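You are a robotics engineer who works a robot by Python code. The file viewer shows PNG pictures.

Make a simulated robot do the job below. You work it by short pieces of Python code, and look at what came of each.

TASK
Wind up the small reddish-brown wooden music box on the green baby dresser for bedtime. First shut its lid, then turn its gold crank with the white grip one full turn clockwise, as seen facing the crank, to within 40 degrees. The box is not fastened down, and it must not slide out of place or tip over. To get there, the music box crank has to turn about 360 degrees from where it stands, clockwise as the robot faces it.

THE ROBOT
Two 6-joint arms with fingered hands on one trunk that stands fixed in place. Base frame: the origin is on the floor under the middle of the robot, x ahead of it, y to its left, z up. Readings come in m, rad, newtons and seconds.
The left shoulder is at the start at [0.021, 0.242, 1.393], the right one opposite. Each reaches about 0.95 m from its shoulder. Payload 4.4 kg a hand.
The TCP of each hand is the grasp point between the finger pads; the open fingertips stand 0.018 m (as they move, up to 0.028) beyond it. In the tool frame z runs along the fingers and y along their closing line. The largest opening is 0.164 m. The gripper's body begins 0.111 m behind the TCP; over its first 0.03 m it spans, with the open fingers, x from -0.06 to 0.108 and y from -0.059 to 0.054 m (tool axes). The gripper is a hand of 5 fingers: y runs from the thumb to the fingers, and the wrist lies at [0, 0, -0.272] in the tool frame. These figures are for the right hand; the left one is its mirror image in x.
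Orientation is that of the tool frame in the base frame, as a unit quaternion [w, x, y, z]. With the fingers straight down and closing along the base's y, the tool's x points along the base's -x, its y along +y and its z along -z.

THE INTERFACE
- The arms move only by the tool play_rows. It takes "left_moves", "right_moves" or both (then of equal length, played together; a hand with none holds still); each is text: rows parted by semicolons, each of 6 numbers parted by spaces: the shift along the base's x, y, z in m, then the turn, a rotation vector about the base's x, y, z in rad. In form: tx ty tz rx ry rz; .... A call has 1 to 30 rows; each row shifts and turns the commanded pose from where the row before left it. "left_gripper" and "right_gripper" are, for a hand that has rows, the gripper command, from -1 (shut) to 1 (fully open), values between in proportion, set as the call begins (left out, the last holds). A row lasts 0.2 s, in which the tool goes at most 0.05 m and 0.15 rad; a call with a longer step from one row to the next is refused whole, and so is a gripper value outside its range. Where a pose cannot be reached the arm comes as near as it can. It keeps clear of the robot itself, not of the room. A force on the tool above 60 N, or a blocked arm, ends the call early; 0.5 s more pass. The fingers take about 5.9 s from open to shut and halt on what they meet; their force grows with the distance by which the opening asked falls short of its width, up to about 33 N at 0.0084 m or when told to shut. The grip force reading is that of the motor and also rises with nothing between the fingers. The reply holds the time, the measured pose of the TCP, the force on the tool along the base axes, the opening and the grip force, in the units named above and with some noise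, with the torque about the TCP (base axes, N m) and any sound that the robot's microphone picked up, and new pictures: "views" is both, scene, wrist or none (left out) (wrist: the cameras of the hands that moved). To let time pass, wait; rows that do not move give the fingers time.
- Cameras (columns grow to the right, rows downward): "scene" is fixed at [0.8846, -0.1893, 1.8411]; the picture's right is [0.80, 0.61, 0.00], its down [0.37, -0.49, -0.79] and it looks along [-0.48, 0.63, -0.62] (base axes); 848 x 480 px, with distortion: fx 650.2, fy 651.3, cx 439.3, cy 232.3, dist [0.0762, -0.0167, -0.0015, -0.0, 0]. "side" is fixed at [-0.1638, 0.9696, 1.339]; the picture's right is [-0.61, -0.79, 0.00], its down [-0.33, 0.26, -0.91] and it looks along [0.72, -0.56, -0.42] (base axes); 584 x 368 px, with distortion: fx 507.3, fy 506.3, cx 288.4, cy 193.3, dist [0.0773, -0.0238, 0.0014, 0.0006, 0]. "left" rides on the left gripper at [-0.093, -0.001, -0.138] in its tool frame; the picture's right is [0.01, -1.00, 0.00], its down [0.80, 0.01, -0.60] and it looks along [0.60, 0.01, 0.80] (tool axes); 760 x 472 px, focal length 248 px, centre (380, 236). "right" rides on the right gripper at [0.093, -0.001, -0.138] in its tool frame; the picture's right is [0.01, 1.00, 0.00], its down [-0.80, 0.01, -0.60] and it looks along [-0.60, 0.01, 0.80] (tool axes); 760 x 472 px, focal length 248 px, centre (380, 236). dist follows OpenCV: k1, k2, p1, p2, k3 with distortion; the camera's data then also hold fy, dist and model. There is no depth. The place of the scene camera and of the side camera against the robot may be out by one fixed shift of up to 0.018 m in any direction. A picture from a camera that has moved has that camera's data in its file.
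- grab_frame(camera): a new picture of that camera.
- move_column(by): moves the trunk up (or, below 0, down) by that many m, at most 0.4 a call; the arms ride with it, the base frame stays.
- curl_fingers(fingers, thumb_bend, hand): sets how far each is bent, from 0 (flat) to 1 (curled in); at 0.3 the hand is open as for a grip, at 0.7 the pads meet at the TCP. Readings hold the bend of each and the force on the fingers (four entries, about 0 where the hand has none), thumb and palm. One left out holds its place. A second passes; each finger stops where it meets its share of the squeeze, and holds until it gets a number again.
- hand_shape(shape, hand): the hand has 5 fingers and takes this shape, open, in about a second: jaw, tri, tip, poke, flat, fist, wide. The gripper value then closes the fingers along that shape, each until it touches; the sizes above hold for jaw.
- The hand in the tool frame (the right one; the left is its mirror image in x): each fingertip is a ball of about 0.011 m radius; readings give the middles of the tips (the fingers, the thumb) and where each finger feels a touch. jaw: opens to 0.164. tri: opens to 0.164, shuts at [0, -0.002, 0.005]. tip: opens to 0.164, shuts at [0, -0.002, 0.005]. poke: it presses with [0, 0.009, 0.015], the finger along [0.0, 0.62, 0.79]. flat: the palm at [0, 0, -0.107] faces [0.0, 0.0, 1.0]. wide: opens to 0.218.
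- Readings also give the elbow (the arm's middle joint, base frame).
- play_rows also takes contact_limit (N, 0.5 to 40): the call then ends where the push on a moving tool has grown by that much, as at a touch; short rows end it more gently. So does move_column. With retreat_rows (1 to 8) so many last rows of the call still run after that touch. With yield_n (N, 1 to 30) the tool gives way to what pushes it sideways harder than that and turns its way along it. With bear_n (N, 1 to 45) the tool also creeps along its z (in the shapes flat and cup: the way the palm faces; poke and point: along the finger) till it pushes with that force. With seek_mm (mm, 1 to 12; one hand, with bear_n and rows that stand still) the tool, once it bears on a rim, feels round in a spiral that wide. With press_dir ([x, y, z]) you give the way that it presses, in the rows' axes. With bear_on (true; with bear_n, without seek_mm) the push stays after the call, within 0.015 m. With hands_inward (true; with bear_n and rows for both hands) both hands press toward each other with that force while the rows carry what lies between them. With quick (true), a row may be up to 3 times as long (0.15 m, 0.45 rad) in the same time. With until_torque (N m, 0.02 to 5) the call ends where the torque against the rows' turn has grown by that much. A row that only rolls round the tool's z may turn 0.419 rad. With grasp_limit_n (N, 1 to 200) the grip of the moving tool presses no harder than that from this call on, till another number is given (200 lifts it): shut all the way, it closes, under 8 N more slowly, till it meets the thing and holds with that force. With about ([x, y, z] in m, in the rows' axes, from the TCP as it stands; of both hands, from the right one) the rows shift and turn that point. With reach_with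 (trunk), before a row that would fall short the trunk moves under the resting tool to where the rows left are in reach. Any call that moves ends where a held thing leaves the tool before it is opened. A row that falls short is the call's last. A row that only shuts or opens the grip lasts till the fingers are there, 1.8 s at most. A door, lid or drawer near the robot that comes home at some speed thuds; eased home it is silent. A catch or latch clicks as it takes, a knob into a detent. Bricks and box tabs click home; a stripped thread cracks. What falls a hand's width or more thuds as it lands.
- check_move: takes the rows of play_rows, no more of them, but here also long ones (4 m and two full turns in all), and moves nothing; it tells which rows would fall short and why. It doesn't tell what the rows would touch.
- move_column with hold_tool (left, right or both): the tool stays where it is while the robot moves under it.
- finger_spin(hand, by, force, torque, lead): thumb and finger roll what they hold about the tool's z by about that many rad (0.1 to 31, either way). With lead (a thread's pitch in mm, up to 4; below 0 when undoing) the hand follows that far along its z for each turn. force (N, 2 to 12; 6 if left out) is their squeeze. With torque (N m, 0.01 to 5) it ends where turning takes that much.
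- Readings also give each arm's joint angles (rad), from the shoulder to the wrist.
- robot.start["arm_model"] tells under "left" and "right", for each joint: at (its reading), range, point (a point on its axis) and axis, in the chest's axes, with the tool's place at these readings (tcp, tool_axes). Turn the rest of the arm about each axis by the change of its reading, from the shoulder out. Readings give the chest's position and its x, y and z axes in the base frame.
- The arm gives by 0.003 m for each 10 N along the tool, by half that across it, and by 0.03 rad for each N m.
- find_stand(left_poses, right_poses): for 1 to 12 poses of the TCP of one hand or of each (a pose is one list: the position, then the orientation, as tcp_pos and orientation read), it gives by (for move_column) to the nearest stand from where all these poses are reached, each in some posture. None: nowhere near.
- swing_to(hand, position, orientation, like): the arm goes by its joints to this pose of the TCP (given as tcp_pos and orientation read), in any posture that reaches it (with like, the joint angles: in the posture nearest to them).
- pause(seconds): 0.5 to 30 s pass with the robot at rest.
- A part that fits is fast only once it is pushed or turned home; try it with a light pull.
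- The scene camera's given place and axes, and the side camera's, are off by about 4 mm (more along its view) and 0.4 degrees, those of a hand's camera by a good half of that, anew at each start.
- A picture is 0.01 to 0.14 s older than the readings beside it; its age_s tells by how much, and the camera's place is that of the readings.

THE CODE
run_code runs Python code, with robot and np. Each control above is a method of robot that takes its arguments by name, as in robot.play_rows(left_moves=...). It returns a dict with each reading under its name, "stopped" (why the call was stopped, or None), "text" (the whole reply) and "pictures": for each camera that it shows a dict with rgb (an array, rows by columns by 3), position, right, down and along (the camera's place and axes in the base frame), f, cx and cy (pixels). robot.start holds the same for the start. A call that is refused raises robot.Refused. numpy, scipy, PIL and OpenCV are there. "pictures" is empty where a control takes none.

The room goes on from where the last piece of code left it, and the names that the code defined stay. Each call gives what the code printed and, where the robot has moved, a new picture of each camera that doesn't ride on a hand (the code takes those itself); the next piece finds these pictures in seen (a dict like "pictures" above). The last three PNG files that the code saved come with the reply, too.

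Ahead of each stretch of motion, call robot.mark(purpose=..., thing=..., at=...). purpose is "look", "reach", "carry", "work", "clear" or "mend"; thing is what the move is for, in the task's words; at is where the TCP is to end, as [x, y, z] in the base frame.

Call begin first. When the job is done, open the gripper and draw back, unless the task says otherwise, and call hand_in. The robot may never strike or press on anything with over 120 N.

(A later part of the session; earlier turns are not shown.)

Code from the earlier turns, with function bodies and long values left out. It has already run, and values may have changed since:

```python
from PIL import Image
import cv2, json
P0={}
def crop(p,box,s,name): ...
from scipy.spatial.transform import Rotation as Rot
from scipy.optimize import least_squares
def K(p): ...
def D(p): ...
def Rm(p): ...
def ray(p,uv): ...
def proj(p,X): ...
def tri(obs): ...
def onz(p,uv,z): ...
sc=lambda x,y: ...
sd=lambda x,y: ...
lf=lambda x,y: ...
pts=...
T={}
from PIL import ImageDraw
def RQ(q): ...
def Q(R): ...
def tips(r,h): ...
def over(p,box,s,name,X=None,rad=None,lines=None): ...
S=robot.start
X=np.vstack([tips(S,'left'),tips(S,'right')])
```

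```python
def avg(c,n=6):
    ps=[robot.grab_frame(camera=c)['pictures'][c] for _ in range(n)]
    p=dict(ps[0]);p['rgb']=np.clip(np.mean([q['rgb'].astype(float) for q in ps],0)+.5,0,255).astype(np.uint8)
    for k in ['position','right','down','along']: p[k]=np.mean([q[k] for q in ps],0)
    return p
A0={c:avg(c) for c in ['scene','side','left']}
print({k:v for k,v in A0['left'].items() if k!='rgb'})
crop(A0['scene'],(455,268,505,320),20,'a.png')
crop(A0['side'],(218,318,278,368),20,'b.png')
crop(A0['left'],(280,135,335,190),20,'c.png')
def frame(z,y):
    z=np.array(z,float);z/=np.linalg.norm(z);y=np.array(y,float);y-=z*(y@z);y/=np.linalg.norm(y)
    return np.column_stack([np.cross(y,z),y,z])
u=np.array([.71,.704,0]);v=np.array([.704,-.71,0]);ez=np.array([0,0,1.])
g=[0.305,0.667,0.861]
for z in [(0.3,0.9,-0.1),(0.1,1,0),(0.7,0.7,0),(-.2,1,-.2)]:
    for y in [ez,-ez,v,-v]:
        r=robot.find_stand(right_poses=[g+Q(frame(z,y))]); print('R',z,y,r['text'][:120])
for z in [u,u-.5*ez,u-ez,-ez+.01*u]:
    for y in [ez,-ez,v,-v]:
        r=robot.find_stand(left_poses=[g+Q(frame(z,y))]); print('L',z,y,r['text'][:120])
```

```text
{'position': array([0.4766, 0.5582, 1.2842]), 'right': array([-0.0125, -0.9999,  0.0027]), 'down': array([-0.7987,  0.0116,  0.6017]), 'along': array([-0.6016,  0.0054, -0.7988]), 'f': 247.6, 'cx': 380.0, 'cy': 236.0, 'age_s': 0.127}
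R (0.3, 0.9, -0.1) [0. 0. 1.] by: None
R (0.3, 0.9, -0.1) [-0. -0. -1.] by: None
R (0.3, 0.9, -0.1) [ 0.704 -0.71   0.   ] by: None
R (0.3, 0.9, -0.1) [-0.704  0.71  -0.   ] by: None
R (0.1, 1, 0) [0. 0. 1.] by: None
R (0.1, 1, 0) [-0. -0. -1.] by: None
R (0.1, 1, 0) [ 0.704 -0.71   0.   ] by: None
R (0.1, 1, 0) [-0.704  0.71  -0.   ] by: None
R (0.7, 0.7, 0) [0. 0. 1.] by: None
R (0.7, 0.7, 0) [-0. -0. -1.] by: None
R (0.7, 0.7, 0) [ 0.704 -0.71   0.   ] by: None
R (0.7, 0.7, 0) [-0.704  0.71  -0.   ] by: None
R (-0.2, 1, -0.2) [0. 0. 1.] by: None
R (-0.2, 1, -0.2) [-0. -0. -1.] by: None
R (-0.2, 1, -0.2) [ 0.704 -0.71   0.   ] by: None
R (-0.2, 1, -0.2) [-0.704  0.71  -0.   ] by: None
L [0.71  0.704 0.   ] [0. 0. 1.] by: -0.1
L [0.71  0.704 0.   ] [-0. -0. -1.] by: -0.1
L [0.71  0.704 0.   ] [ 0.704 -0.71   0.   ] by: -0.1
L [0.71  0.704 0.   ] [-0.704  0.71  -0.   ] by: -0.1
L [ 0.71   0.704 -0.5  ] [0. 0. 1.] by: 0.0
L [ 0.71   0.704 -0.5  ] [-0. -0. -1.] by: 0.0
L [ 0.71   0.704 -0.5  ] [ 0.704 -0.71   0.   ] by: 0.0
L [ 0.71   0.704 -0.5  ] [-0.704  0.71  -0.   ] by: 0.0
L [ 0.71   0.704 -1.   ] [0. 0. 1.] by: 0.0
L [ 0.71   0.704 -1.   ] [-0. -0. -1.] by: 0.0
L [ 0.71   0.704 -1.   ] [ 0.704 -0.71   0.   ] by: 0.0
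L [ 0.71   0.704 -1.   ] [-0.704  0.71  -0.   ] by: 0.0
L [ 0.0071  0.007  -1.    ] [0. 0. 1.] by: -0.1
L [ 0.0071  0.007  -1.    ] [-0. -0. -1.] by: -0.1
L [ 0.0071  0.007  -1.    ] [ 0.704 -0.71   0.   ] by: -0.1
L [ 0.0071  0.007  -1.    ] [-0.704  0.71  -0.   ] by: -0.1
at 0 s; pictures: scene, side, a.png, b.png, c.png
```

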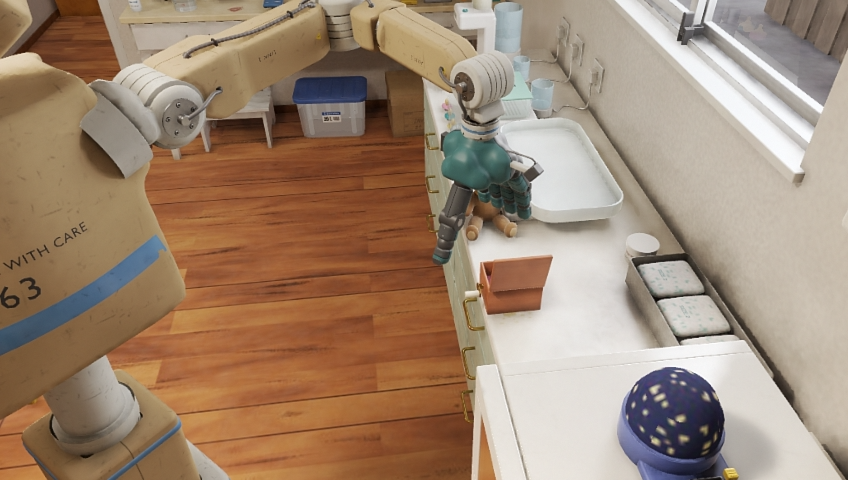

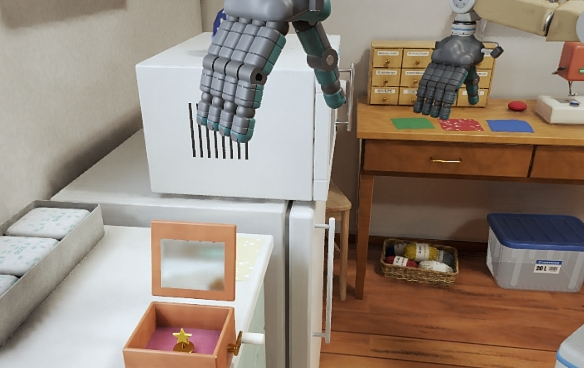

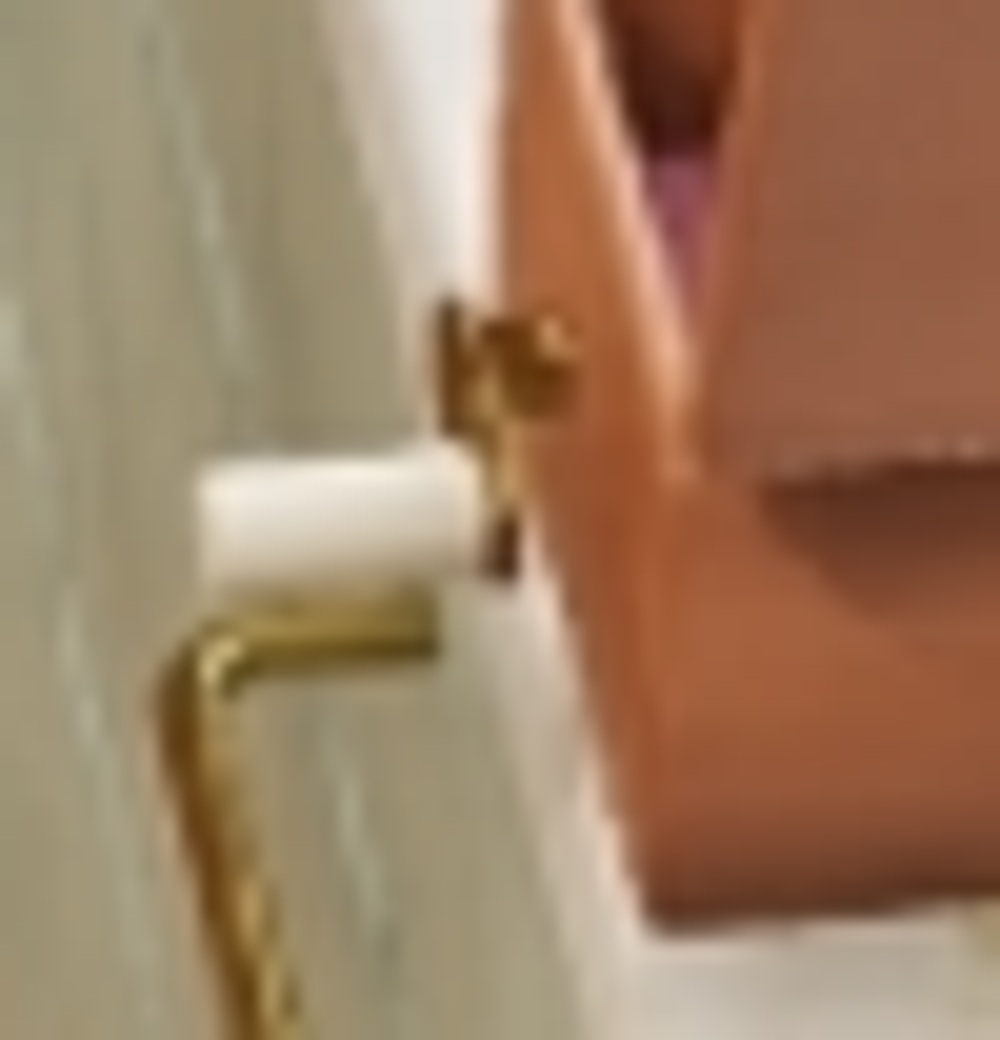

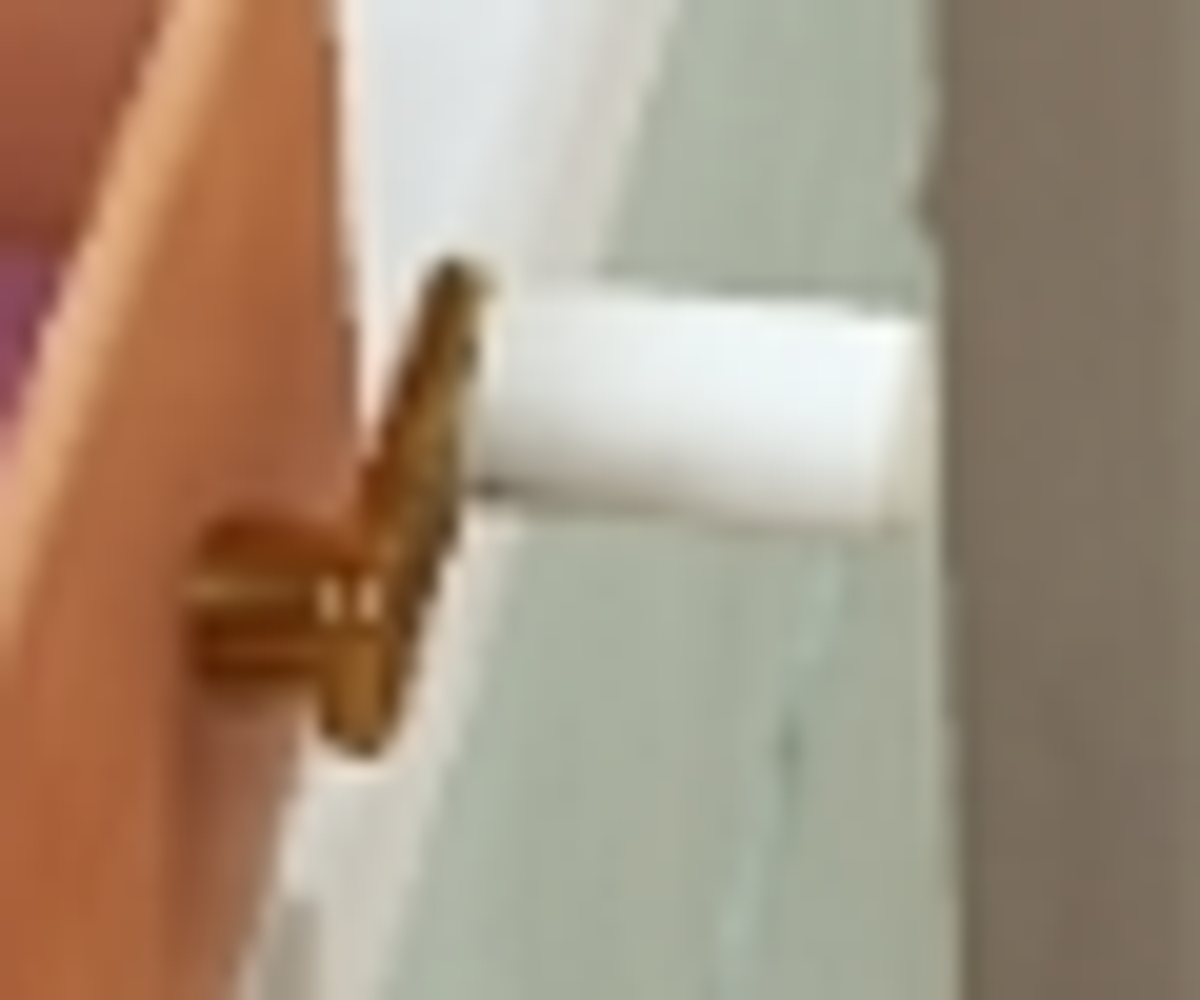

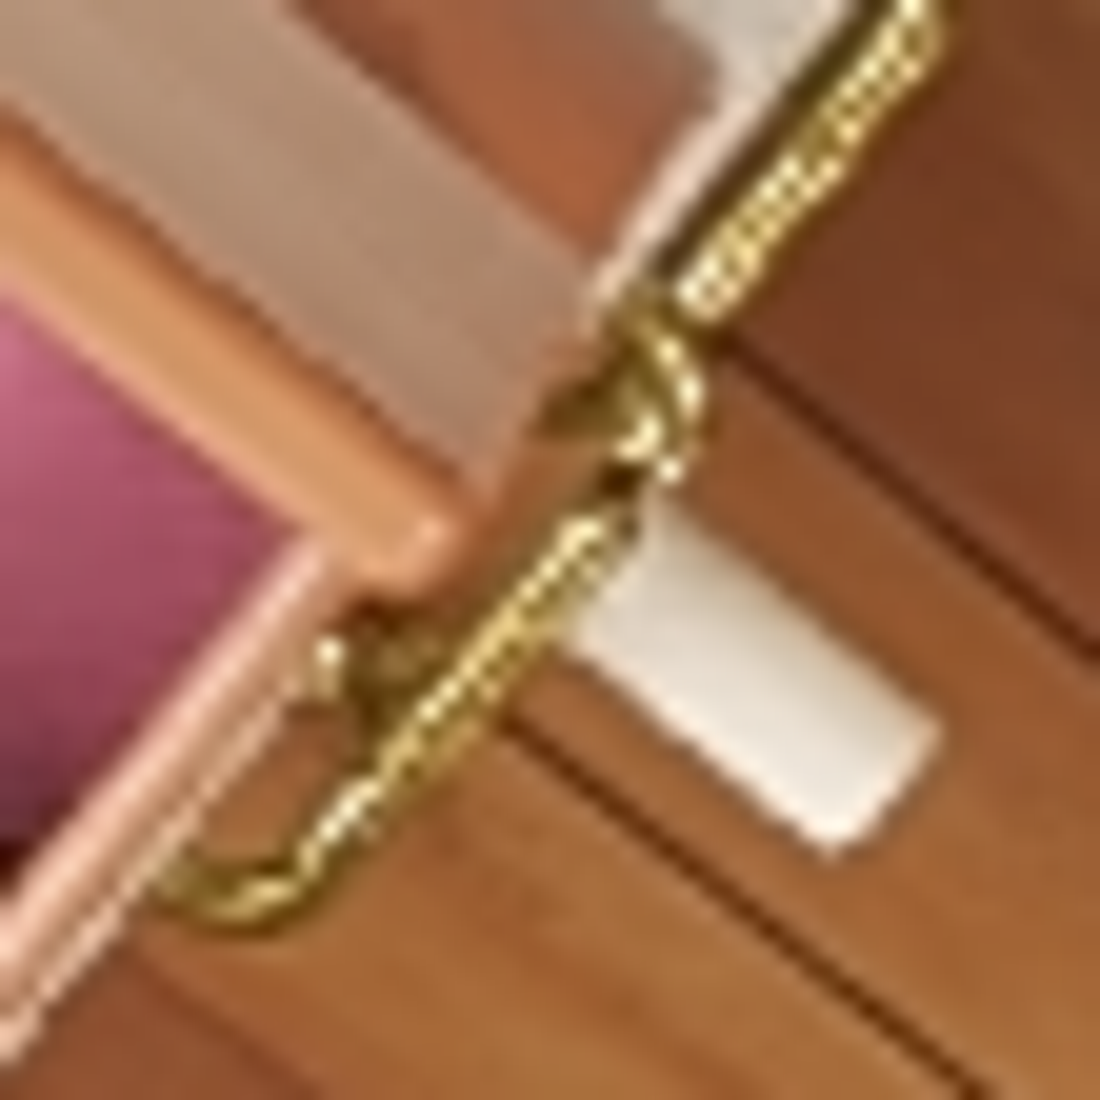

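```python
def corr(p,c):
    q=dict(p);R=Rot.from_rotvec(c[3:6])
    q['position']=np.array(p['position'])+c[:3]
    for k in ['right','down','along']: q[k]=R.apply(p[k])
    return q
def corr_hand(p,c):
    M=Rm(p).T
    return corr(p,np.r_[M@c[:3],M@c[3:6]])
px=lambda o,s,x,y:np.array([o[0]+x/s-.5,o[1]+y/s-.5])
names=['ox','oy','oz','yaw','L','W','H','hz','r','ang','g0','g1','ltv','ltz','lbv','lbz']
m0=np.array([.319,.709,.826,.78,.117,.099,.063,.035,.024,0,-.012,-.042,.08,.178,.054,.07])
def BF(m):
    uu=np.array([np.cos(m[3]),np.sin(m[3]),0]);vv=np.cross(uu,ez)
    return lambda a,b,c:m[:3]+a*uu+b*vv+c*ez
def mp(m):
    B=BF(m);d=dict(zip(names,m));L,W,H=d['L'],d['W'],d['H'];gv=d['r']*np.cos(d['ang']);gz=d['hz']+d['r']*np.sin(d['ang'])
    return dict(lidtop_near=B(0,d['ltv'],d['ltz']),lidtop_far=B(L,d['ltv'],d['ltz']),bot_hinge_near=B(0,W/2,0),bot_hinge_far=B(L,W/2,0),
      top_front_near=B(0,-W/2,H),top_front_far=B(L,-W/2,H),top_hinge_near=B(0,W/2,H),top_hinge_far=B(L,W/2,H),bot_front_near=B(0,-W/2,0),
      grip_end=B(d['g1'],gv,gz),grip_base=B(d['g0'],gv,gz),hub=B(d['g0'],0,d['hz']),shaftwall=B(0,0,d['hz']),lidbot_near=B(0,d['lbv'],d['lbz']),lidbot_far=B(L,d['lbv'],d['lbz']))
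obs=[]
cn={id(P0[c]):c for c in P0}
for k in ['lidtop_near','lidtop_far','bot_hinge_near','bot_hinge_far','top_front_near','lidbot_near','lidbot_far']:
    for p,uv in pts[k]: obs.append((cn[id(p)],p,k,uv,1.5 if 'lid' in k else .6))
for k,xy in [('top_front_far',(111,746)),('top_hinge_near',(670,535)),('top_hinge_far',(260,506))]: obs.append(('side',P0['side'],k,sd(*xy)[1],.6))
for k,xy in [('grip_end',(205,530)),('grip_base',(480,510)),('hub',(452,370)),('shaftwall',(565,360))]: obs.append(('scene',P0['scene'],k,px((455,268),20,*xy),.6))
for k,xy in [('grip_end',(905,425)),('grip_base',(485,385)),('hub',(400,630)),('shaftwall',(205,605))]: obs.append(('side',P0['side'],k,px((218,318),20,*xy),.6))
for k,xy in [('grip_end',(890,795)),('grip_base',(612,570))]: obs.append(('left',P0['left'],k,px((280,135),20,*xy),.5))
tl=tips(S,'left');tr=tips(S,'right')
fix=[('scene',P0['scene'],tl[i],px((410,160),7,*xy),1.5) for i,xy in enumerate([(800,368),(700,333),(610,290),(520,258),(218,678)])]
fix+=[('side',P0['side'],tl[3],px((180,40),6,372,562),1.5),('side',P0['side'],tl[4],px((180,40),6,928,362),1.5)]
fix+=[('side',P0['side'],tr[i],px((400,60),10,*xy),1.5) for i,xy in zip([3,2,1,0,4],[(170,490),(255,510),(345,532),(440,555),(730,408)])]
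def cam(x,c,p):
    n=len(names)
    if c=='scene': return corr(p,x[n+3:n+9]+np.r_[x[n:n+3],0,0,0])
    if c=='side': return corr(p,x[n+9:n+15]+np.r_[x[n:n+3],0,0,0])
    return corr_hand(p,x[n+15:n+21])
sig=np.r_[[.009]*3,[.004]*3,[.005]*3,[.004]*3,[.005]*3,[.002]*3,[.003]*3]
def res(x):
    n=len(names);M=mp(x[:n]);r=[]
    for c,p,k,uv,s in obs: r+=list((proj(cam(x,c,p),M[k])[0]-uv)/s)
    for c,p,X,uv,s in fix: r+=list((proj(cam(x,c,p),X)[0]-uv)/s)
    return np.r_[r,x[n:]/sig]
sol=least_squares(res,np.r_[m0,np.zeros(21)],x_scale=.01);xs=sol.x
sdv=np.sqrt(np.diag(np.linalg.inv(sol.jac.T@sol.jac)))
for i,k in enumerate(names): print(k,round(xs[i],4),round(sdv[i],4))
print(xs[len(names):],2*sol.cost,len(sol.fun))
AM=S['arm_model']['left'];CP=np.array(S['chest position']);CA=np.array(S['chest axes']).T
def fk(q,dz=0,full=False):
    R=np.eye(3);t=np.zeros(3);P=[]
    for i in range(7):
        a=np.array(AM['axis'][i]);p=np.array(AM['point'][i]);P.append(R@p+t)
        if np.linalg.norm(a)<.5: continue
        Ri=Rot.from_rotvec(a/np.linalg.norm(a)*(q[i]-AM['at'][i])).as_matrix()
        t=t+R@(p-Ri@p);R=R@Ri
    c=CP+dz*ez
    X=c+CA@(R@np.array(AM['tcp'])+t);M=CA@R@np.array(AM['tool_axes']).T
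    return (X,M,[c+CA@p for p in P]) if full else (X,M)
idx=[0,1,3,4,5,6];rng=np.array(AM['range'])
def ik(X,M,q0,dz=0):
    def f(z):
        q=np.zeros(7);q[idx]=z;x,m=fk(q,dz);return np.r_[x-X,.3*Rot.from_matrix(m@M.T).as_rotvec()]
    s=least_squares(f,np.clip(np.array(q0)[idx],rng[idx,0]+1e-3,rng[idx,1]-1e-3),bounds=(rng[idx,0],rng[idx,1]));q=np.zeros(7);q[idx]=s.x
    return q,np.linalg.norm(s.fun)
print(fk(S['left_joint angles']))
for dz in [0,-.1,-.2]:
  for X,pit in [([.37,.665,.985],0),([.37,.665,.985],30),([.305,.667,.861],0),([.29,.685,.837],0),([.29,.685,.837],10),([.27,.70,.861],0)]:
    M=frame(u*np.cos(np.radians(pit))-ez*np.sin(np.radians(pit)),-v)
    q=np.array(S['left_joint angles']);X0=np.array(S['left_tcp_pos'])+dz*ez;R0=RQ(S['left_orientation']);rv=(Rot.from_matrix(M)*R0.inv()).as_rotvec();mn=9
    for s in np.linspace(0,1,15):
        q,e=ik(X0+(np.array(X)-X0)*s,(Rot.from_rotvec(rv*s)*R0).as_matrix(),q,dz);mn=min(mn,abs(q[5]))
    print(dz,X,pit,q.round(2),round(e,4),'minq5',round(mn,2),'elbow',fk(q,dz,True)[2][3].round(2))
```

```text
ox 0.3134 0.0015
oy 0.7082 0.0016
oz 0.8192 0.0026
yaw 0.7826 0.0048
L 0.1189 0.0008
W 0.0966 0.0011
H 0.0696 0.0018
hz 0.0397 0.0018
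r 0.022 0.0007
ang 0.0522 0.0408
g0 -0.0156 0.0005
g1 -0.0457 0.0007
ltv 0.0815 0.0013
ltz 0.1818 0.0021
lbv 0.0551 0.002
lbz 0.0753 0.0023
[ 0.003  -0.0014 -0.0033 -0.0021 -0.0013  0.0007 -0.0021  0.0047  0.003   0.0027  0.0011 -0.0014  0.0021 -0.001  -0.0014  0.0006  0.0016 -0.0015 -0.0012
  0.0007 -0.0001] 27.456915888345147 105
(array([0.3755, 0.5558, 1.1513]), array([[-1.    , -0.0001,  0.0023],
       [-0.0002,  1.    ,  0.0004],
       [-0.0023,  0.0004, -1.    ]]))
0 [0.37, 0.665, 0.985] 0 [-0.47  1.42  0.    1.96 -2.86  0.97  0.  ] 0.2162 minq5 0.74 elbow [-0.03  0.59  1.34]
0 [0.37, 0.665, 0.985] 30 [-0.51  1.32  0.    1.96 -2.86  0.92 -0.07] 0.0709 minq5 0.66 elbow [-0.05  0.58  1.32]
0 [0.305, 0.667, 0.861] 0 [-0.42  0.44  0.    1.23 -1.93 -0.81 -2.05] 0.0 minq5 0.18 elbow [-0.1   0.39  1.09]
0 [0.29, 0.685, 0.837] 0 [-0.38  0.44  0.    1.07 -2.03 -0.85 -1.9 ] 0.0 minq5 0.43 elbow [-0.09  0.39  1.09]
0 [0.29, 0.685, 0.837] 10 [-0.48  0.5   0.    1.31 -1.71 -0.65 -2.18] 0.0 minq5 0.41 elbow [-0.12  0.4   1.11]
0 [0.27, 0.7, 0.861] 0 [-0.46  0.49  0.    1.18 -1.95 -0.83 -1.93] 0.0 minq5 0.49 elbow [-0.12  0.4   1.1 ]
-0.1 [0.37, 0.665, 0.985] 0 [-1.15  2.57  0.    2.2  -2.86  1.49  1.47] 0.1275 minq5 0.87 elbow [0.22 0.48 1.45]
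-0.1 [0.37, 0.665, 0.985] 30 [-0.65  1.77  0.    2.15 -2.86  1.08  0.41] 0.0471 minq5 0.84 elbow [0.01 0.59 1.35]
-0.1 [0.305, 0.667, 0.861] 0 [-0.62  1.54  0.    2.06 -2.86  1.08  0.22] 0.2369 minq5 0.75 elbow [-0.03  0.59  1.29]
-0.1 [0.29, 0.685, 0.837] 0 [-0.58  0.57  0.    1.54 -1.64 -0.79 -2.26] 0.0 minq5 0.71 elbow [-0.15  0.42  1.04]
-0.1 [0.29, 0.685, 0.837] 10 [-0.58  1.24  0.    1.71 -2.86  0.58 -0.2 ] 0.1944 minq5 0.58 elbow [-0.08  0.57  1.2 ]
-0.1 [0.27, 0.7, 0.861] 0 [-1.15  2.41  0.    2.22 -2.86  1.34  1.35] 0.2232 minq5 0.74 elbow [0.18 0.51 1.44]
-0.2 [0.37, 0.665, 0.985] 0 [-1.08  2.57  0.    2.27 -2.86  1.66  1.45] 0.0827 minq5 1.0 elbow [0.22 0.47 1.36]
-0.2 [0.37, 0.665, 0.985] 30 [-0.63  1.95  0.    2.26 -2.86  1.27  0.6 ] 0.0628 minq5 1.04 elbow [0.05 0.58 1.31]
-0.2 [0.305, 0.667, 0.861] 0 [-1.15  2.57  0.    2.31 -2.86  1.56  1.49] 0.1499 minq5 0.88 elbow [0.22 0.48 1.35]
-0.2 [0.29, 0.685, 0.837] 0 [-1.15  2.51  0.    2.28 -2.86  1.5   1.45] 0.1706 minq5 0.84 elbow [0.21 0.49 1.34]
-0.2 [0.29, 0.685, 0.837] 10 [-1.15  2.49  0.    2.26 -2.86  1.39  1.39] 0.1426 minq5 0.83 elbow [0.2  0.5  1.34]
-0.2 [0.27, 0.7, 0.861] 0 [-1.15  2.47  0.    2.29 -2.86  1.56  1.44] 0.1652 minq5 0.87 elbow [0.2  0.5  1.34]
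at 0 s; pictures: none, as the robot has not moved
```

```python
m=xs[:len(names)].copy();u=np.array([np.cos(m[3]),np.sin(m[3]),0]);v=np.cross(u,ez);B=BF(m)
CP=np.array(S['chest position'])+(np.array(S['left_tcp_pos'])-np.array([0.3755,0.5558,1.1513]))
rad=np.radians
dl=lambda t:-v*np.cos(rad(t))+ez*np.sin(rad(t))
nl=lambda t:v*np.sin(rad(t))+ez*np.cos(rad(t))
def HM(phi,pit=0,yaw=0):
    return (Rot.from_rotvec(ez*rad(yaw))*Rot.from_rotvec(-v*rad(pit))).as_matrix()@frame(u,-nl(phi))
print(HM(90,20))
Hg=B(0,.05,.07)
for dz in [0,-.05]:
 for pit in [0,15,30]:
  q=np.array([-0.42,0.44,0,1.23,-1.93,-0.81,-2.05])
  print('dz',dz,'pit',pit)
  for th,phi in [(12,45),(30,55),(50,65),(75,80),(104,95)]:
    X=Hg+.008*u+.09*dl(th)
    q,e=ik(X,HM(phi,pit),q,dz);print(th,X,q.round(2),round(e,4),fk(q,dz,True)[2][3].round(2))
 q=np.array([-0.42,0.44,0,1.23,-1.93,-0.81,-2.05])
 for a in range(0,-361,-45):
    X=B(-.04,.022*np.cos(rad(a)),.04+.022*np.sin(rad(a)))
    q,e=ik(X,HM(90,0),q,dz);print('crank',a,q.round(2),round(e,4),robot.find_stand(left_poses=[list(map(float,X))+Q(HM(90,0))])['text'] if dz==0 else '')
```

```text
[[-0.2425 -0.7051  0.6663]
 [-0.2412  0.7091  0.6626]
 [-0.9397 -0.     -0.342 ]]
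dz 0 pit 0
12 [0.2922 0.7408 0.9079] [-0.51  0.62  0.    1.31 -1.75 -0.78 -1.25] 0.0 [-0.12  0.44  1.13]
30 [0.2993 0.7336 0.9342] [-0.55  0.66  0.    1.44 -1.63 -0.78 -1.55] 0.0 [-0.13  0.45  1.14]
50 [0.3135 0.7194 0.9581] [-0.57  0.67  0.    1.56 -1.51 -0.78 -1.86] 0.0 [-0.14  0.46  1.15]
75 [0.3379 0.6949 0.9761] [-0.56  0.66  0.    1.66 -1.41 -0.79 -2.29] 0.0 [-0.13  0.45  1.14]
104 [0.3696 0.6629 0.9765] [-0.49  0.57  0.    1.69 -1.4  -0.78 -2.69] 0.0 [-0.12  0.43  1.12]
dz 0 pit 15
12 [0.2922 0.7408 0.9079] [-0.62  0.77  0.    1.57 -1.16 -0.61 -1.68] 0.0 [-0.14  0.48  1.18]
30 [0.2993 0.7336 0.9342] [-0.66  0.82  0.    1.67 -1.04 -0.66 -1.95] 0.0 [-0.15  0.49  1.2 ]
50 [0.3135 0.7194 0.9581] [-0.67  0.86  0.    1.77 -0.92 -0.72 -2.23] 0.0 [-0.15  0.5   1.21]
75 [0.3379 0.6949 0.9761] [-0.64  0.85  0.    1.86 -0.82 -0.78 -2.64] 0.0 [-0.14  0.5   1.2 ]
104 [0.3696 0.6629 0.9765] [-0.57  0.75  0.    1.87 -0.83 -0.78 -3.  ] 0.0104 [-0.13  0.48  1.17]
dz 0 pit 30
12 [0.2922 0.7408 0.9079] [-0.68  0.98  0.    1.71 -0.5  -0.59 -2.08] 0.0 [-0.14  0.53  1.24]
30 [0.2993 0.7336 0.9342] [-0.72  1.06  0.    1.8  -0.43 -0.66 -2.25] 0.0 [-0.13  0.54  1.26]
50 [0.3135 0.7194 0.9581] [-0.73  1.12  0.    1.89 -0.36 -0.74 -2.43] 0.0 [-0.12  0.55  1.28]
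75 [0.3379 0.6949 0.9761] [-0.68  1.13  0.    1.97 -0.28 -0.84 -2.79] 0.0 [-0.11  0.55  1.27]
104 [0.3696 0.6629 0.9765] [-0.69  1.16  0.    2.02 -0.26 -0.84 -3.  ] 0.0302 [-0.11  0.56  1.28]
crank 0 [-0.46  0.43  0.    1.27 -1.93 -0.82 -2.06] 0.0 by: -0.1
crank -45 [-0.43  0.42  0.    1.18 -1.99 -0.84 -1.99] 0.0 by: -0.1
crank -90 [-0.42  0.43  0.    1.13 -2.02 -0.86 -1.92] 0.0 by: -0.1
crank -135 [-0.45  0.46  0.    1.14 -2.   -0.85 -1.91] 0.0 by: -0.1
crank -180 [-0.49  0.48  0.    1.21 -1.95 -0.84 -1.95] 0.0 by: -0.1
crank -225 [-0.52  0.49  0.    1.3  -1.89 -0.82 -2.02] 0.0 by: -0.1
crank -270 [-0.52  0.48  0.    1.35 -1.86 -0.81 -2.08] 0.0 by: -0.1
crank -315 [-0.49  0.45  0.    1.34 -1.87 -0.81 -2.1 ] 0.0 by: -0.1
crank -360 [-0.46  0.43  0.    1.27 -1.93 -0.82 -2.06] 0.0 by: -0.1
dz -0.05 pit 0
12 [0.2922 0.7408 0.9079] [-0.6   0.72  0.    1.52 -1.54 -0.79 -1.41] 0.0 [-0.14  0.47  1.11]
30 [0.2993 0.7336 0.9342] [-0.64  0.76  0.    1.62 -1.42 -0.81 -1.69] 0.0 [-0.15  0.48  1.13]
50 [0.3135 0.7194 0.9581] [-0.65  0.79  0.    1.73 -1.31 -0.84 -1.98] 0.0 [-0.15  0.48  1.14]
75 [0.3379 0.6949 0.9761] [-0.63  0.78  0.    1.82 -1.22 -0.86 -2.4 ] 0.0 [-0.14  0.48  1.13]
104 [0.3696 0.6629 0.9765] [-0.55  0.68  0.    1.86 -1.2  -0.84 -2.82] 0.0 [-0.13  0.46  1.1 ]
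dz -0.05 pit 15
12 [0.2922 0.7408 0.9079] [-0.71  0.91  0.    1.73 -0.97 -0.7  -1.75] 0.0 [-0.15  0.51  1.17]
30 [0.2993 0.7336 0.9342] [-0.75  0.98  0.    1.82 -0.88 -0.77 -1.97] 0.0 [-0.15  0.52  1.2 ]
50 [0.3135 0.7194 0.9581] [-0.76  1.04  0.    1.91 -0.78 -0.84 -2.21] 0.0 [-0.14  0.53  1.21]
75 [0.3379 0.6949 0.9761] [-0.71  1.04  0.    2.   -0.69 -0.91 -2.6 ] 0.0 [-0.13  0.54  1.2 ]
104 [0.3696 0.6629 0.9765] [-0.63  0.94  0.    2.03 -0.66 -0.91 -3.  ] 0.0092 [-0.13  0.52  1.17]
dz -0.05 pit 30
12 [0.2922 0.7408 0.9079] [-0.8   1.18  0.    1.84 -0.43 -0.69 -1.95] 0.0 [-0.13  0.56  1.25]
30 [0.2993 0.7336 0.9342] [-0.85  1.3   0.    1.92 -0.38 -0.76 -2.04] 0.0 [-0.11  0.57  1.29]
50 [0.3135 0.7194 0.9581] [-0.87  1.41  0.    2.   -0.32 -0.84 -2.16] 0.0 [-0.09  0.58  1.32]
75 [0.3379 0.6949 0.9761] [-0.82  1.44  0.    2.07 -0.23 -0.93 -2.5 ] 0.0 [-0.07  0.59  1.32]
104 [0.3696 0.6629 0.9765] [-0.67  1.3   0.    2.12 -0.15 -1.   -3.  ] 0.005 [-0.08  0.58  1.27]
crank 0 [-0.55  0.48  0.    1.5  -1.74 -0.79 -2.24] 0.0 
crank -45 [-0.53  0.47  0.    1.42 -1.8  -0.8  -2.17] 0.0 
crank -90 [-0.53  0.49  0.    1.38 -1.83 -0.8  -2.1 ] 0.0 
crank -135 [-0.56  0.52  0.    1.39 -1.82 -0.81 -2.08] 0.0 
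crank -180 [-0.59  0.55  0.    1.45 -1.76 -0.81 -2.12] 0.0 
crank -225 [-0.62  0.56  0.    1.52 -1.7  -0.8  -2.19] 0.0 
crank -270 [-0.61  0.55  0.    1.56 -1.67 -0.8  -2.25] 0.0 
crank -315 [-0.58  0.52  0.    1.55 -1.68 -0.79 -2.28] 0.0 
crank -360 [-0.55  0.48  0.    1.5  -1.74 -0.79 -2.24] 0.0
at 0 s; pictures: scene, side
```

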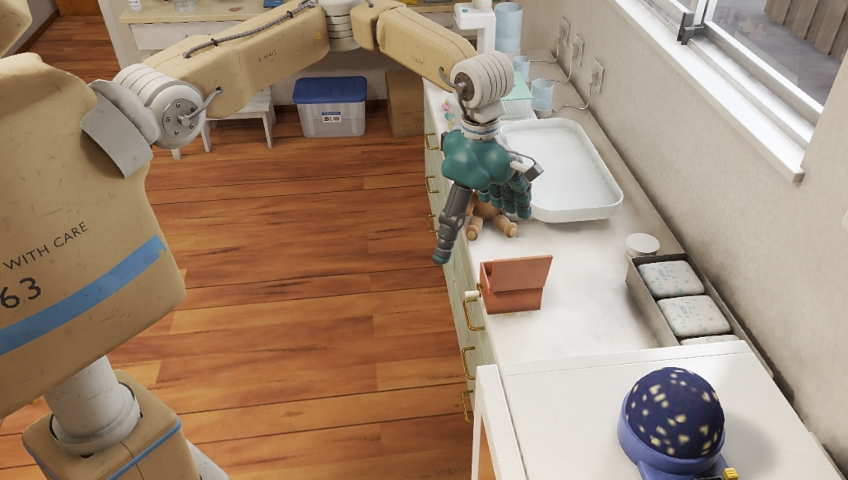

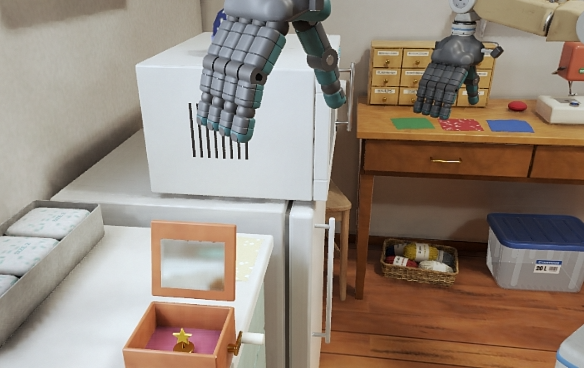

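```python
def pose(X,M): return list(map(float,X))+Q(M)
def rowtxt(rows): return '; '.join(' '.join(f'{a:.5f}' for a in r) for r in rows)
X0=np.array(S['left_tcp_pos']);R0=RQ(S['left_orientation'])
for nm,X,M in [('lidpre',Hg-.05*u+.09*dl(104),HM(90,0)),('lidpre10',Hg-.05*u+.09*dl(104),HM(90,10)),('lid',Hg+.008*u+.09*dl(104),HM(90,0)),('lidend',Hg+.008*u+.09*dl(12),HM(45,0)),
    ('crankpre',B(-.08,.022,.04),HM(90,0)),('crank',B(-.04,.022,.04),HM(90,0)),('crank p8',B(-.04,.022,.04),HM(90,8)),('crank y-8',B(-.04,.022,.04),HM(90,0,-8))]:
    print(nm,robot.find_stand(left_poses=[pose(X,M)])['text'])
    rv=(Rot.from_matrix(M)*R0.inv()).as_rotvec()
    print('   ',robot.check_move(left_moves=rowtxt([np.r_[X-X0,rv]]))['text'])
```

```text
lidpre by: 0.0
    left hand would fall short: row 1 (row 1: the arm can't take that pose from this posture; short by 0.184 m and 1.658 rad; another posture of the arm reaches the last pose; with reach_with the robot looks for a place from which the rows are in reach)
left fingertips at the last pose, as now bent (base frame): [[0.262, 0.69, 1.021], [0.262, 0.69, 0.992], [0.262, 0.691, 0.964], [0.262, 0.691, 0.935], [0.394, 0.554, 0.979]]
lidpre10 by: 0.0
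    left hand would fall short: row 1 (row 1: the arm can't take that pose from this posture; short by 0.183 m and 1.518 rad; another posture of the arm reaches the last pose; with reach_with the robot looks for a place from which the rows are in reach)
left fingertips at the last pose, as now bent (base frame): [[0.267, 0.696, 1.02], [0.263, 0.692, 0.991], [0.26, 0.689, 0.963], [0.256, 0.685, 0.935], [0.394, 0.554, 0.978]]
lid by: 0.0
    left hand would fall short: row 1 (row 1: the arm can't take that pose from this posture; short by 0.193 m and 1.658 rad; another posture of the arm reaches the last pose; with reach_with the robot looks for a place from which the rows are in reach)
left fingertips at the last pose, as now bent (base frame): [[0.303, 0.731, 1.021], [0.303, 0.731, 0.992], [0.303, 0.731, 0.964], [0.303, 0.731, 0.935], [0.435, 0.595, 0.979]]
lidend by: -0.1
    left hand would fall short: row 1 (row 1: the arm can't take that pose from this posture; short by 0.306 m and 2.059 rad; another posture of the arm reaches the last pose; with reach_with the robot looks for a place from which the rows are in reach)
left fingertips at the last pose, as now bent (base frame): [[0.223, 0.811, 0.874], [0.238, 0.797, 0.854], [0.252, 0.783, 0.834], [0.266, 0.768, 0.814], [0.337, 0.693, 0.979]]
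crankpre by: -0.1
    left hand would fall short: row 1 (row 1: the arm can't take that pose from this posture; short by 0.308 m and 1.658 rad; another posture of the arm reaches the last pose; with reach_with the robot looks for a place from which the rows are in reach)
left fingertips at the last pose, as now bent (base frame): [[0.205, 0.705, 0.904], [0.205, 0.705, 0.875], [0.205, 0.705, 0.847], [0.205, 0.705, 0.818], [0.337, 0.568, 0.861]]
crank by: -0.1
    left hand would fall short: row 1 (row 1: the arm can't take that pose from this posture; short by 0.307 m and 1.658 rad; another posture of the arm reaches the last pose; with reach_with the robot looks for a place from which the rows are in reach)
left fingertips at the last pose, as now bent (base frame): [[0.234, 0.733, 0.904], [0.234, 0.733, 0.875], [0.234, 0.733, 0.847], [0.234, 0.733, 0.818], [0.366, 0.596, 0.861]]
crank p8 by: -0.1
    left hand would fall short: row 1 (row 1: the arm can't take that pose from this posture; short by 0.306 m and 1.536 rad; another posture of the arm reaches the last pose; with reach_with the robot looks for a place from which the rows are in reach)
left fingertips at the last pose, as now bent (base frame): [[0.238, 0.737, 0.903], [0.235, 0.734, 0.874], [0.232, 0.731, 0.846], [0.23, 0.729, 0.818], [0.366, 0.596, 0.861]]
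crank y-8 by: -0.1
    left hand would fall short: row 1 (row 1: the arm can't take that pose from this posture; short by 0.307 m and 1.623 rad; another posture of the arm reaches the last pose; with reach_with the robot looks for a place from which the rows are in reach)
left fingertips at the last pose, as now bent (base frame): [[0.244, 0.741, 0.904], [0.244, 0.741, 0.875], [0.244, 0.741, 0.847], [0.244, 0.741, 0.818], [0.356, 0.587, 0.861]]
at 0 s; pictures: scene, side
```

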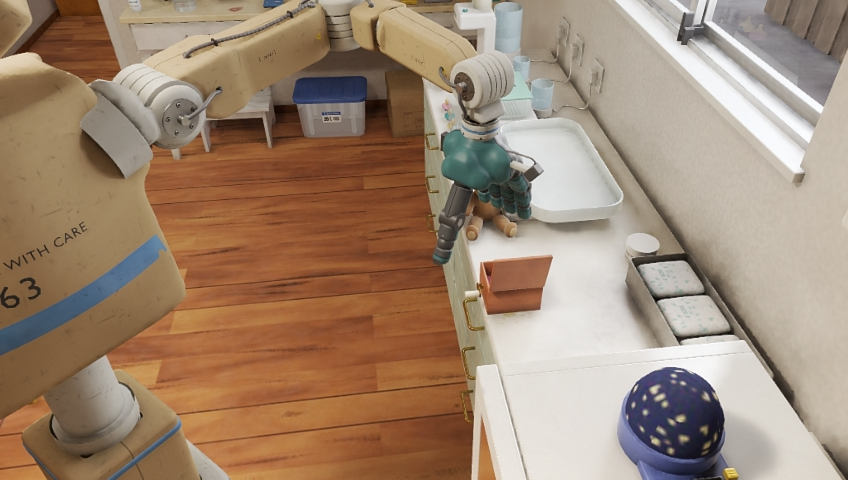

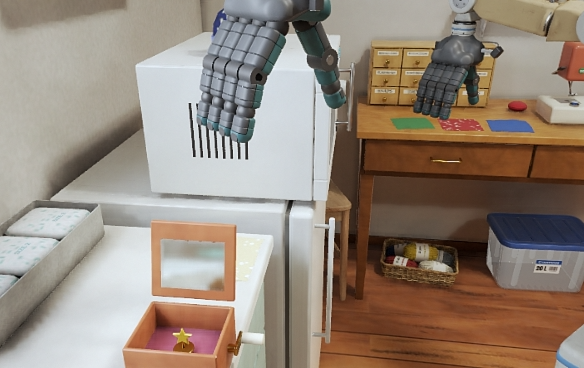

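```python
def tobox(X): 
    X=np.atleast_2d(X)-m[:3];return np.c_[X@u,X@v,X[:,2]]
handpts=np.array([[x,y,z] for x in(-.054,0,.054) for y,z in[(.105,.018),(.08,.018),(.105,-.05)]]+[[0,-.11,.015]])
lidpts=np.array([Hg+a*u+r*dl(105) for a in np.linspace(0,.12,7) for r in np.linspace(0,.117,7)])
for back,up,phi in [(.07,0,90),(.08,.02,90),(.10,.02,90)]:
    X=Hg-back*u+.09*dl(104)+up*ez;M=HM(phi,0)
    q1,e=ik(X,M,[-0.49,0.57,0,1.69,-1.4,-0.78,-2.69]);print(X,q1.round(2),e)
    q0=np.array(S['left_joint angles'])
    for s in np.linspace(0,1,11):
        x,mm,P=fk(q0+(q1-q0)*s,0,True);hp=x+handpts@mm.T
        print(round(s,1),tobox(x)[0].round(3),'clear',np.linalg.norm(hp[:,None]-lidpts[None],axis=2).min().round(3),P[3].round(2))
```

```text
[0.3143 0.6079 0.9765] [-0.64  0.44  0.    1.84 -1.54 -0.78 -2.6 ] 6.357701952864944e-11
0.0 [-0.055  0.154  0.328] clear 0.127 [0.06 0.6  1.43]
0.1 [-0.054  0.205  0.276] clear 0.056 [0.05 0.6  1.39]
0.2 [-0.054  0.251  0.239] clear 0.076 [0.03 0.6  1.34]
0.3 [-0.051  0.286  0.215] clear 0.091 [0.01 0.59 1.3 ]
0.4 [-0.045  0.308  0.201] clear 0.116 [-0.01  0.58  1.26]
0.5 [-0.035  0.312  0.194] clear 0.126 [-0.03  0.56  1.22]
0.6 [-0.024  0.297  0.19 ] clear 0.113 [-0.06  0.53  1.19]
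0.7 [-0.017  0.262  0.185] clear 0.071 [-0.09  0.5   1.17]
0.8 [-0.019  0.21   0.178] clear 0.022 [-0.12  0.46  1.15]
0.9 [-0.035  0.145  0.168] clear 0.005 [-0.15  0.42  1.13]
1.0 [-0.07   0.072  0.157] clear 0.083 [-0.17  0.38  1.12]
[0.3072 0.6008 0.9965] [-0.69  0.45  0.    1.92 -1.49 -0.79 -2.66] 6.417660098126112e-09
0.0 [-0.055  0.154  0.328] clear 0.127 [0.06 0.6  1.43]
0.1 [-0.058  0.206  0.275] clear 0.056 [0.05 0.6  1.39]
0.2 [-0.063  0.253  0.238] clear 0.078 [0.03 0.6  1.34]
0.3 [-0.064  0.291  0.215] clear 0.098 [0.01 0.59 1.3 ]
0.4 [-0.061  0.314  0.204] clear 0.125 [-0.01  0.58  1.26]
0.5 [-0.053  0.32   0.2  ] clear 0.135 [-0.04  0.56  1.23]
0.6 [-0.043  0.305  0.199] clear 0.123 [-0.07  0.53  1.2 ]
0.7 [-0.034  0.271  0.198] clear 0.08 [-0.1   0.5   1.17]
0.8 [-0.034  0.217  0.194] clear 0.031 [-0.13  0.46  1.15]
0.9 [-0.047  0.149  0.187] clear 0.009 [-0.16  0.42  1.14]
1.0 [-0.08   0.072  0.177] clear 0.094 [-0.18  0.38  1.13]
[0.2931 0.5867 0.9965] [-0.72  0.4   0.    1.95 -1.54 -0.78 -2.64] 1.0323383678124023e-13
0.0 [-0.055  0.154  0.328] clear 0.127 [0.06 0.6  1.43]
0.1 [-0.06   0.205  0.272] clear 0.054 [0.05 0.6  1.39]
0.2 [-0.067  0.252  0.232] clear 0.074 [0.03 0.6  1.34]
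0.3 [-0.071  0.289  0.207] clear 0.096 [0.01 0.59 1.3 ]
0.4 [-0.071  0.312  0.194] clear 0.125 [-0.02  0.57  1.26]
0.5 [-0.066  0.318  0.19 ] clear 0.137 [-0.05  0.55  1.22]
0.6 [-0.058  0.304  0.189] clear 0.123 [-0.08  0.52  1.19]
0.7 [-0.051  0.27   0.189] clear 0.081 [-0.11  0.49  1.17]
0.8 [-0.052  0.217  0.187] clear 0.046 [-0.14  0.45  1.15]
0.9 [-0.067  0.149  0.183] clear 0.025 [-0.17  0.41  1.14]
1.0 [-0.1    0.072  0.177] clear 0.108 [-0.2   0.36  1.13]
at 0 s; pictures: none, as the robot has not moved
```

```python
Cs=cam(xs,'scene',P0['scene']);Cd=cam(xs,'side',P0['side']);Cl=cam(xs,'left',P0['left'])
Xm,e=tri([(Cs,(745,341)),(Cd,(135,65))]);print('mw far top',Xm,tobox(Xm),e)
print('mw near top',tobox(onz(Cs,(478,367),Xm[2])),tobox(onz(Cs,(530,478),Xm[2])))
print('dresser corner',tobox(onz(Cd,(273,236),m[2])),'edge',tobox([onz(Cl,uv,m[2]) for uv in [(428,0),(349.5,101),(262,209)]]),tobox([onz(Cs,uv,m[2]) for uv in [(493,350),(466,245)]]))
print('bear feet',tobox([onz(Cs,uv,m[2]+.015) for uv in [(471,234),(511,230)]]))
from scipy.optimize import minimize
Xp=Hg-.06*u+.09*dl(104);Mp=HM(90,0)
q1,e=ik(Xp,Mp,[-0.49,0.57,0,1.69,-1.4,-0.78,-2.69]);print(q1)
ss=np.linspace(0,1,21)
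def qpath(c,ss=ss):
    c=c.reshape(2,6);out=[]
    for s in ss:
        q=q0+(q1-q0)*s;q[idx]+=c[0]*np.sin(np.pi*s)+c[1]*np.sin(2*np.pi*s);out.append(q)
    return np.array(out)
def f(c):
    qs=qpath(c);F=[fk(q) for q in qs];Xs=np.array([a for a,b in F]);r=[]
    r+=list((np.diff(Xs,axis=0)*10).ravel());r+=list((np.diff(qs,axis=0)*.6).ravel())
    r+=list(np.concatenate([Rot.from_matrix(F[i+1][1]@F[i][1].T).as_rotvec()*1.2 for i in range(len(F)-1)]))
    for x,mm in F:
        hp=x+handpts@mm.T;d=np.linalg.norm(hp[:,None]-lidpts[None],axis=2).min()
        r.append(30*max(0,.065-d))
    return np.array(r)
so=least_squares(f,np.zeros(12))
for q in qpath(so.x):
    x,mm,P=fk(q,0,True);hp=x+handpts@mm.T
    print(q.round(2),tobox(x)[0].round(3),'clear',np.linalg.norm(hp[:,None]-lidpts[None],axis=2).min().round(3),P[3].round(2),mm[:,2].round(2))
```

```text
mw far top [0.8353 0.5793 1.1388] [[0.2792 0.4593 0.3196]] [array([-0.2,  0.2]), array([-0.1, -0.1])]
mw near top [[-0.103   0.4585  0.3196]] [[-0.0721  0.6293  0.3196]]
dresser corner [[-0.0048  0.3717  0.    ]] edge [[-0.0011  0.3073  0.    ]
 [-0.0039  0.1373  0.    ]
 [-0.0031 -0.1563  0.    ]] [[-0.0069  0.1519  0.    ]
 [-0.0067 -0.1943  0.    ]]
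bear feet [[ 0.0094 -0.2175  0.015 ]
 [ 0.1118 -0.2199  0.015 ]]
[-0.6237  0.4581  0.      1.8221 -1.5134 -0.7832 -2.6006]
[-0.03  1.7   0.    1.79 -1.45  1.51 -1.36] [-0.055  0.154  0.328] clear 0.127 [0.06 0.6  1.43] [ 0.  0. -1.]
[-0.14  1.78  0.    1.82 -1.37  1.29 -1.42] [-0.056  0.175  0.313] clear 0.104 [0.05 0.59 1.46] [ 0.09 -0.05 -0.99]
[-0.25  1.83  0.    1.85 -1.31  1.08 -1.49] [-0.058  0.196  0.297] clear 0.079 [0.05 0.59 1.47] [ 0.17 -0.1  -0.98]
[-0.35  1.87  0.    1.88 -1.25  0.87 -1.55] [-0.063  0.215  0.279] clear 0.064 [0.05 0.59 1.48] [ 0.25 -0.15 -0.96]
[-0.44  1.88  0.    1.91 -1.21  0.68 -1.63] [-0.07   0.23   0.259] clear 0.064 [0.05 0.59 1.48] [ 0.33 -0.2  -0.92]
[-0.53  1.85  0.    1.94 -1.19  0.51 -1.71] [-0.078  0.239  0.239] clear 0.076 [0.04 0.59 1.47] [ 0.42 -0.25 -0.87]
[-0.61  1.78  0.    1.97 -1.19  0.36 -1.8 ] [-0.088  0.243  0.22 ] clear 0.065 [0.02 0.59 1.45] [ 0.5  -0.28 -0.82]
[-0.67  1.68  0.    2.   -1.21  0.22 -1.89] [-0.097  0.241  0.204] clear 0.064 [-0.    0.6   1.43] [ 0.6  -0.3  -0.75]
[-0.73  1.55  0.    2.02 -1.25  0.11 -1.99] [-0.107  0.235  0.191] clear 0.072 [-0.04  0.6   1.39] [ 0.69 -0.29 -0.66]
[-0.77  1.39  0.    2.04 -1.3   0.01 -2.09] [-0.115  0.227  0.183] clear 0.072 [-0.08  0.58  1.35] [ 0.78 -0.25 -0.57]
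[-0.8   1.22  0.    2.06 -1.36 -0.07 -2.19] [-0.122  0.217  0.177] clear 0.073 [-0.12  0.56  1.31] [ 0.86 -0.18 -0.48]
[-0.81  1.04  0.    2.06 -1.42 -0.15 -2.29] [-0.127  0.206  0.174] clear 0.081 [-0.16  0.53  1.27] [ 0.92 -0.08 -0.39]
[-0.82  0.87  0.    2.07 -1.48 -0.21 -2.37] [-0.129  0.195  0.172] clear 0.071 [-0.18  0.49  1.24] [ 0.95  0.03 -0.31]
[-0.82  0.72  0.    2.06 -1.54 -0.28 -2.45] [-0.13   0.183  0.17 ] clear 0.064 [-0.2   0.45  1.21] [ 0.96  0.14 -0.24]
[-0.8   0.6   0.    2.04 -1.58 -0.34 -2.51] [-0.129  0.171  0.167] clear 0.063 [-0.21  0.42  1.18] [ 0.95  0.26 -0.18]
[-0.79  0.5   0.    2.02 -1.6  -0.4  -2.55] [-0.125  0.159  0.164] clear 0.067 [-0.21  0.39  1.16] [ 0.92  0.36 -0.14]
[-0.76  0.44  0.    1.99 -1.61 -0.47 -2.59] [-0.118  0.145  0.161] clear 0.072 [-0.21  0.37  1.15] [ 0.89  0.45 -0.11]
[-0.73  0.41  0.    1.96 -1.6  -0.54 -2.6 ] [-0.108  0.13   0.157] clear 0.074 [-0.2   0.37  1.14] [ 0.85  0.52 -0.08]
[-0.7   0.41  0.    1.91 -1.58 -0.62 -2.61] [-0.094  0.113  0.155] clear 0.071 [-0.19  0.37  1.13] [ 0.81  0.59 -0.06]
[-0.66  0.43  0.    1.87 -1.55 -0.7  -2.61] [-0.078  0.093  0.155] clear 0.07 [-0.18  0.38  1.12] [ 0.76  0.65 -0.03]
[-0.62  0.46  0.    1.82 -1.51 -0.78 -2.6 ] [-0.06   0.072  0.157] clear 0.077 [-0.16  0.39  1.12] [ 0.71  0.71 -0.  ]
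at 0 s; pictures: none, as the robot has not moved
```

```python
def rows_from(poses,start):
    X,M=start;out=[]
    for X2,M2 in poses:
        out.append(np.r_[X2-X,Rot.from_matrix(M2@M.T).as_rotvec()]);X,M=X2,M2
    return np.array(out)
def ease(n,k=.6):
    t=np.linspace(0,1,n+1)[1:];return t-k*np.sin(2*np.pi*t)/(2*np.pi)
path1=[fk(q) for q in qpath(so.x,ease(26))]
rows1=rows_from(path1,(X0,R0.as_matrix()))
print(np.linalg.norm(rows1[:,:3],axis=1).max(),np.linalg.norm(rows1[:,3:],axis=1).max())
r=robot.check_move(left_moves=rowtxt(rows1));print(r)
```

```text
0.022428987318773252 0.17644342866279528
{'stopped': None, 'text': 'every row is in reach\nleft fingertips at the last pose, as now bent (base frame): [[0.255, 0.683, 1.021], [0.255, 0.684, 0.992], [0.255, 0.684, 0.964], [0.255, 0.684, 0.935], [0.387, 0.547, 0.979]]', 'every row is in reach': '', 'left fingertips at the last pose, as now bent (base frame)': [[0.255, 0.683, 1.021], [0.255, 0.684, 0.992], [0.255, 0.684, 0.964], [0.255, 0.684, 0.935], [0.387, 0.547, 0.979]], 'pictures': {}}
at 0 s; pictures: scene, side
```

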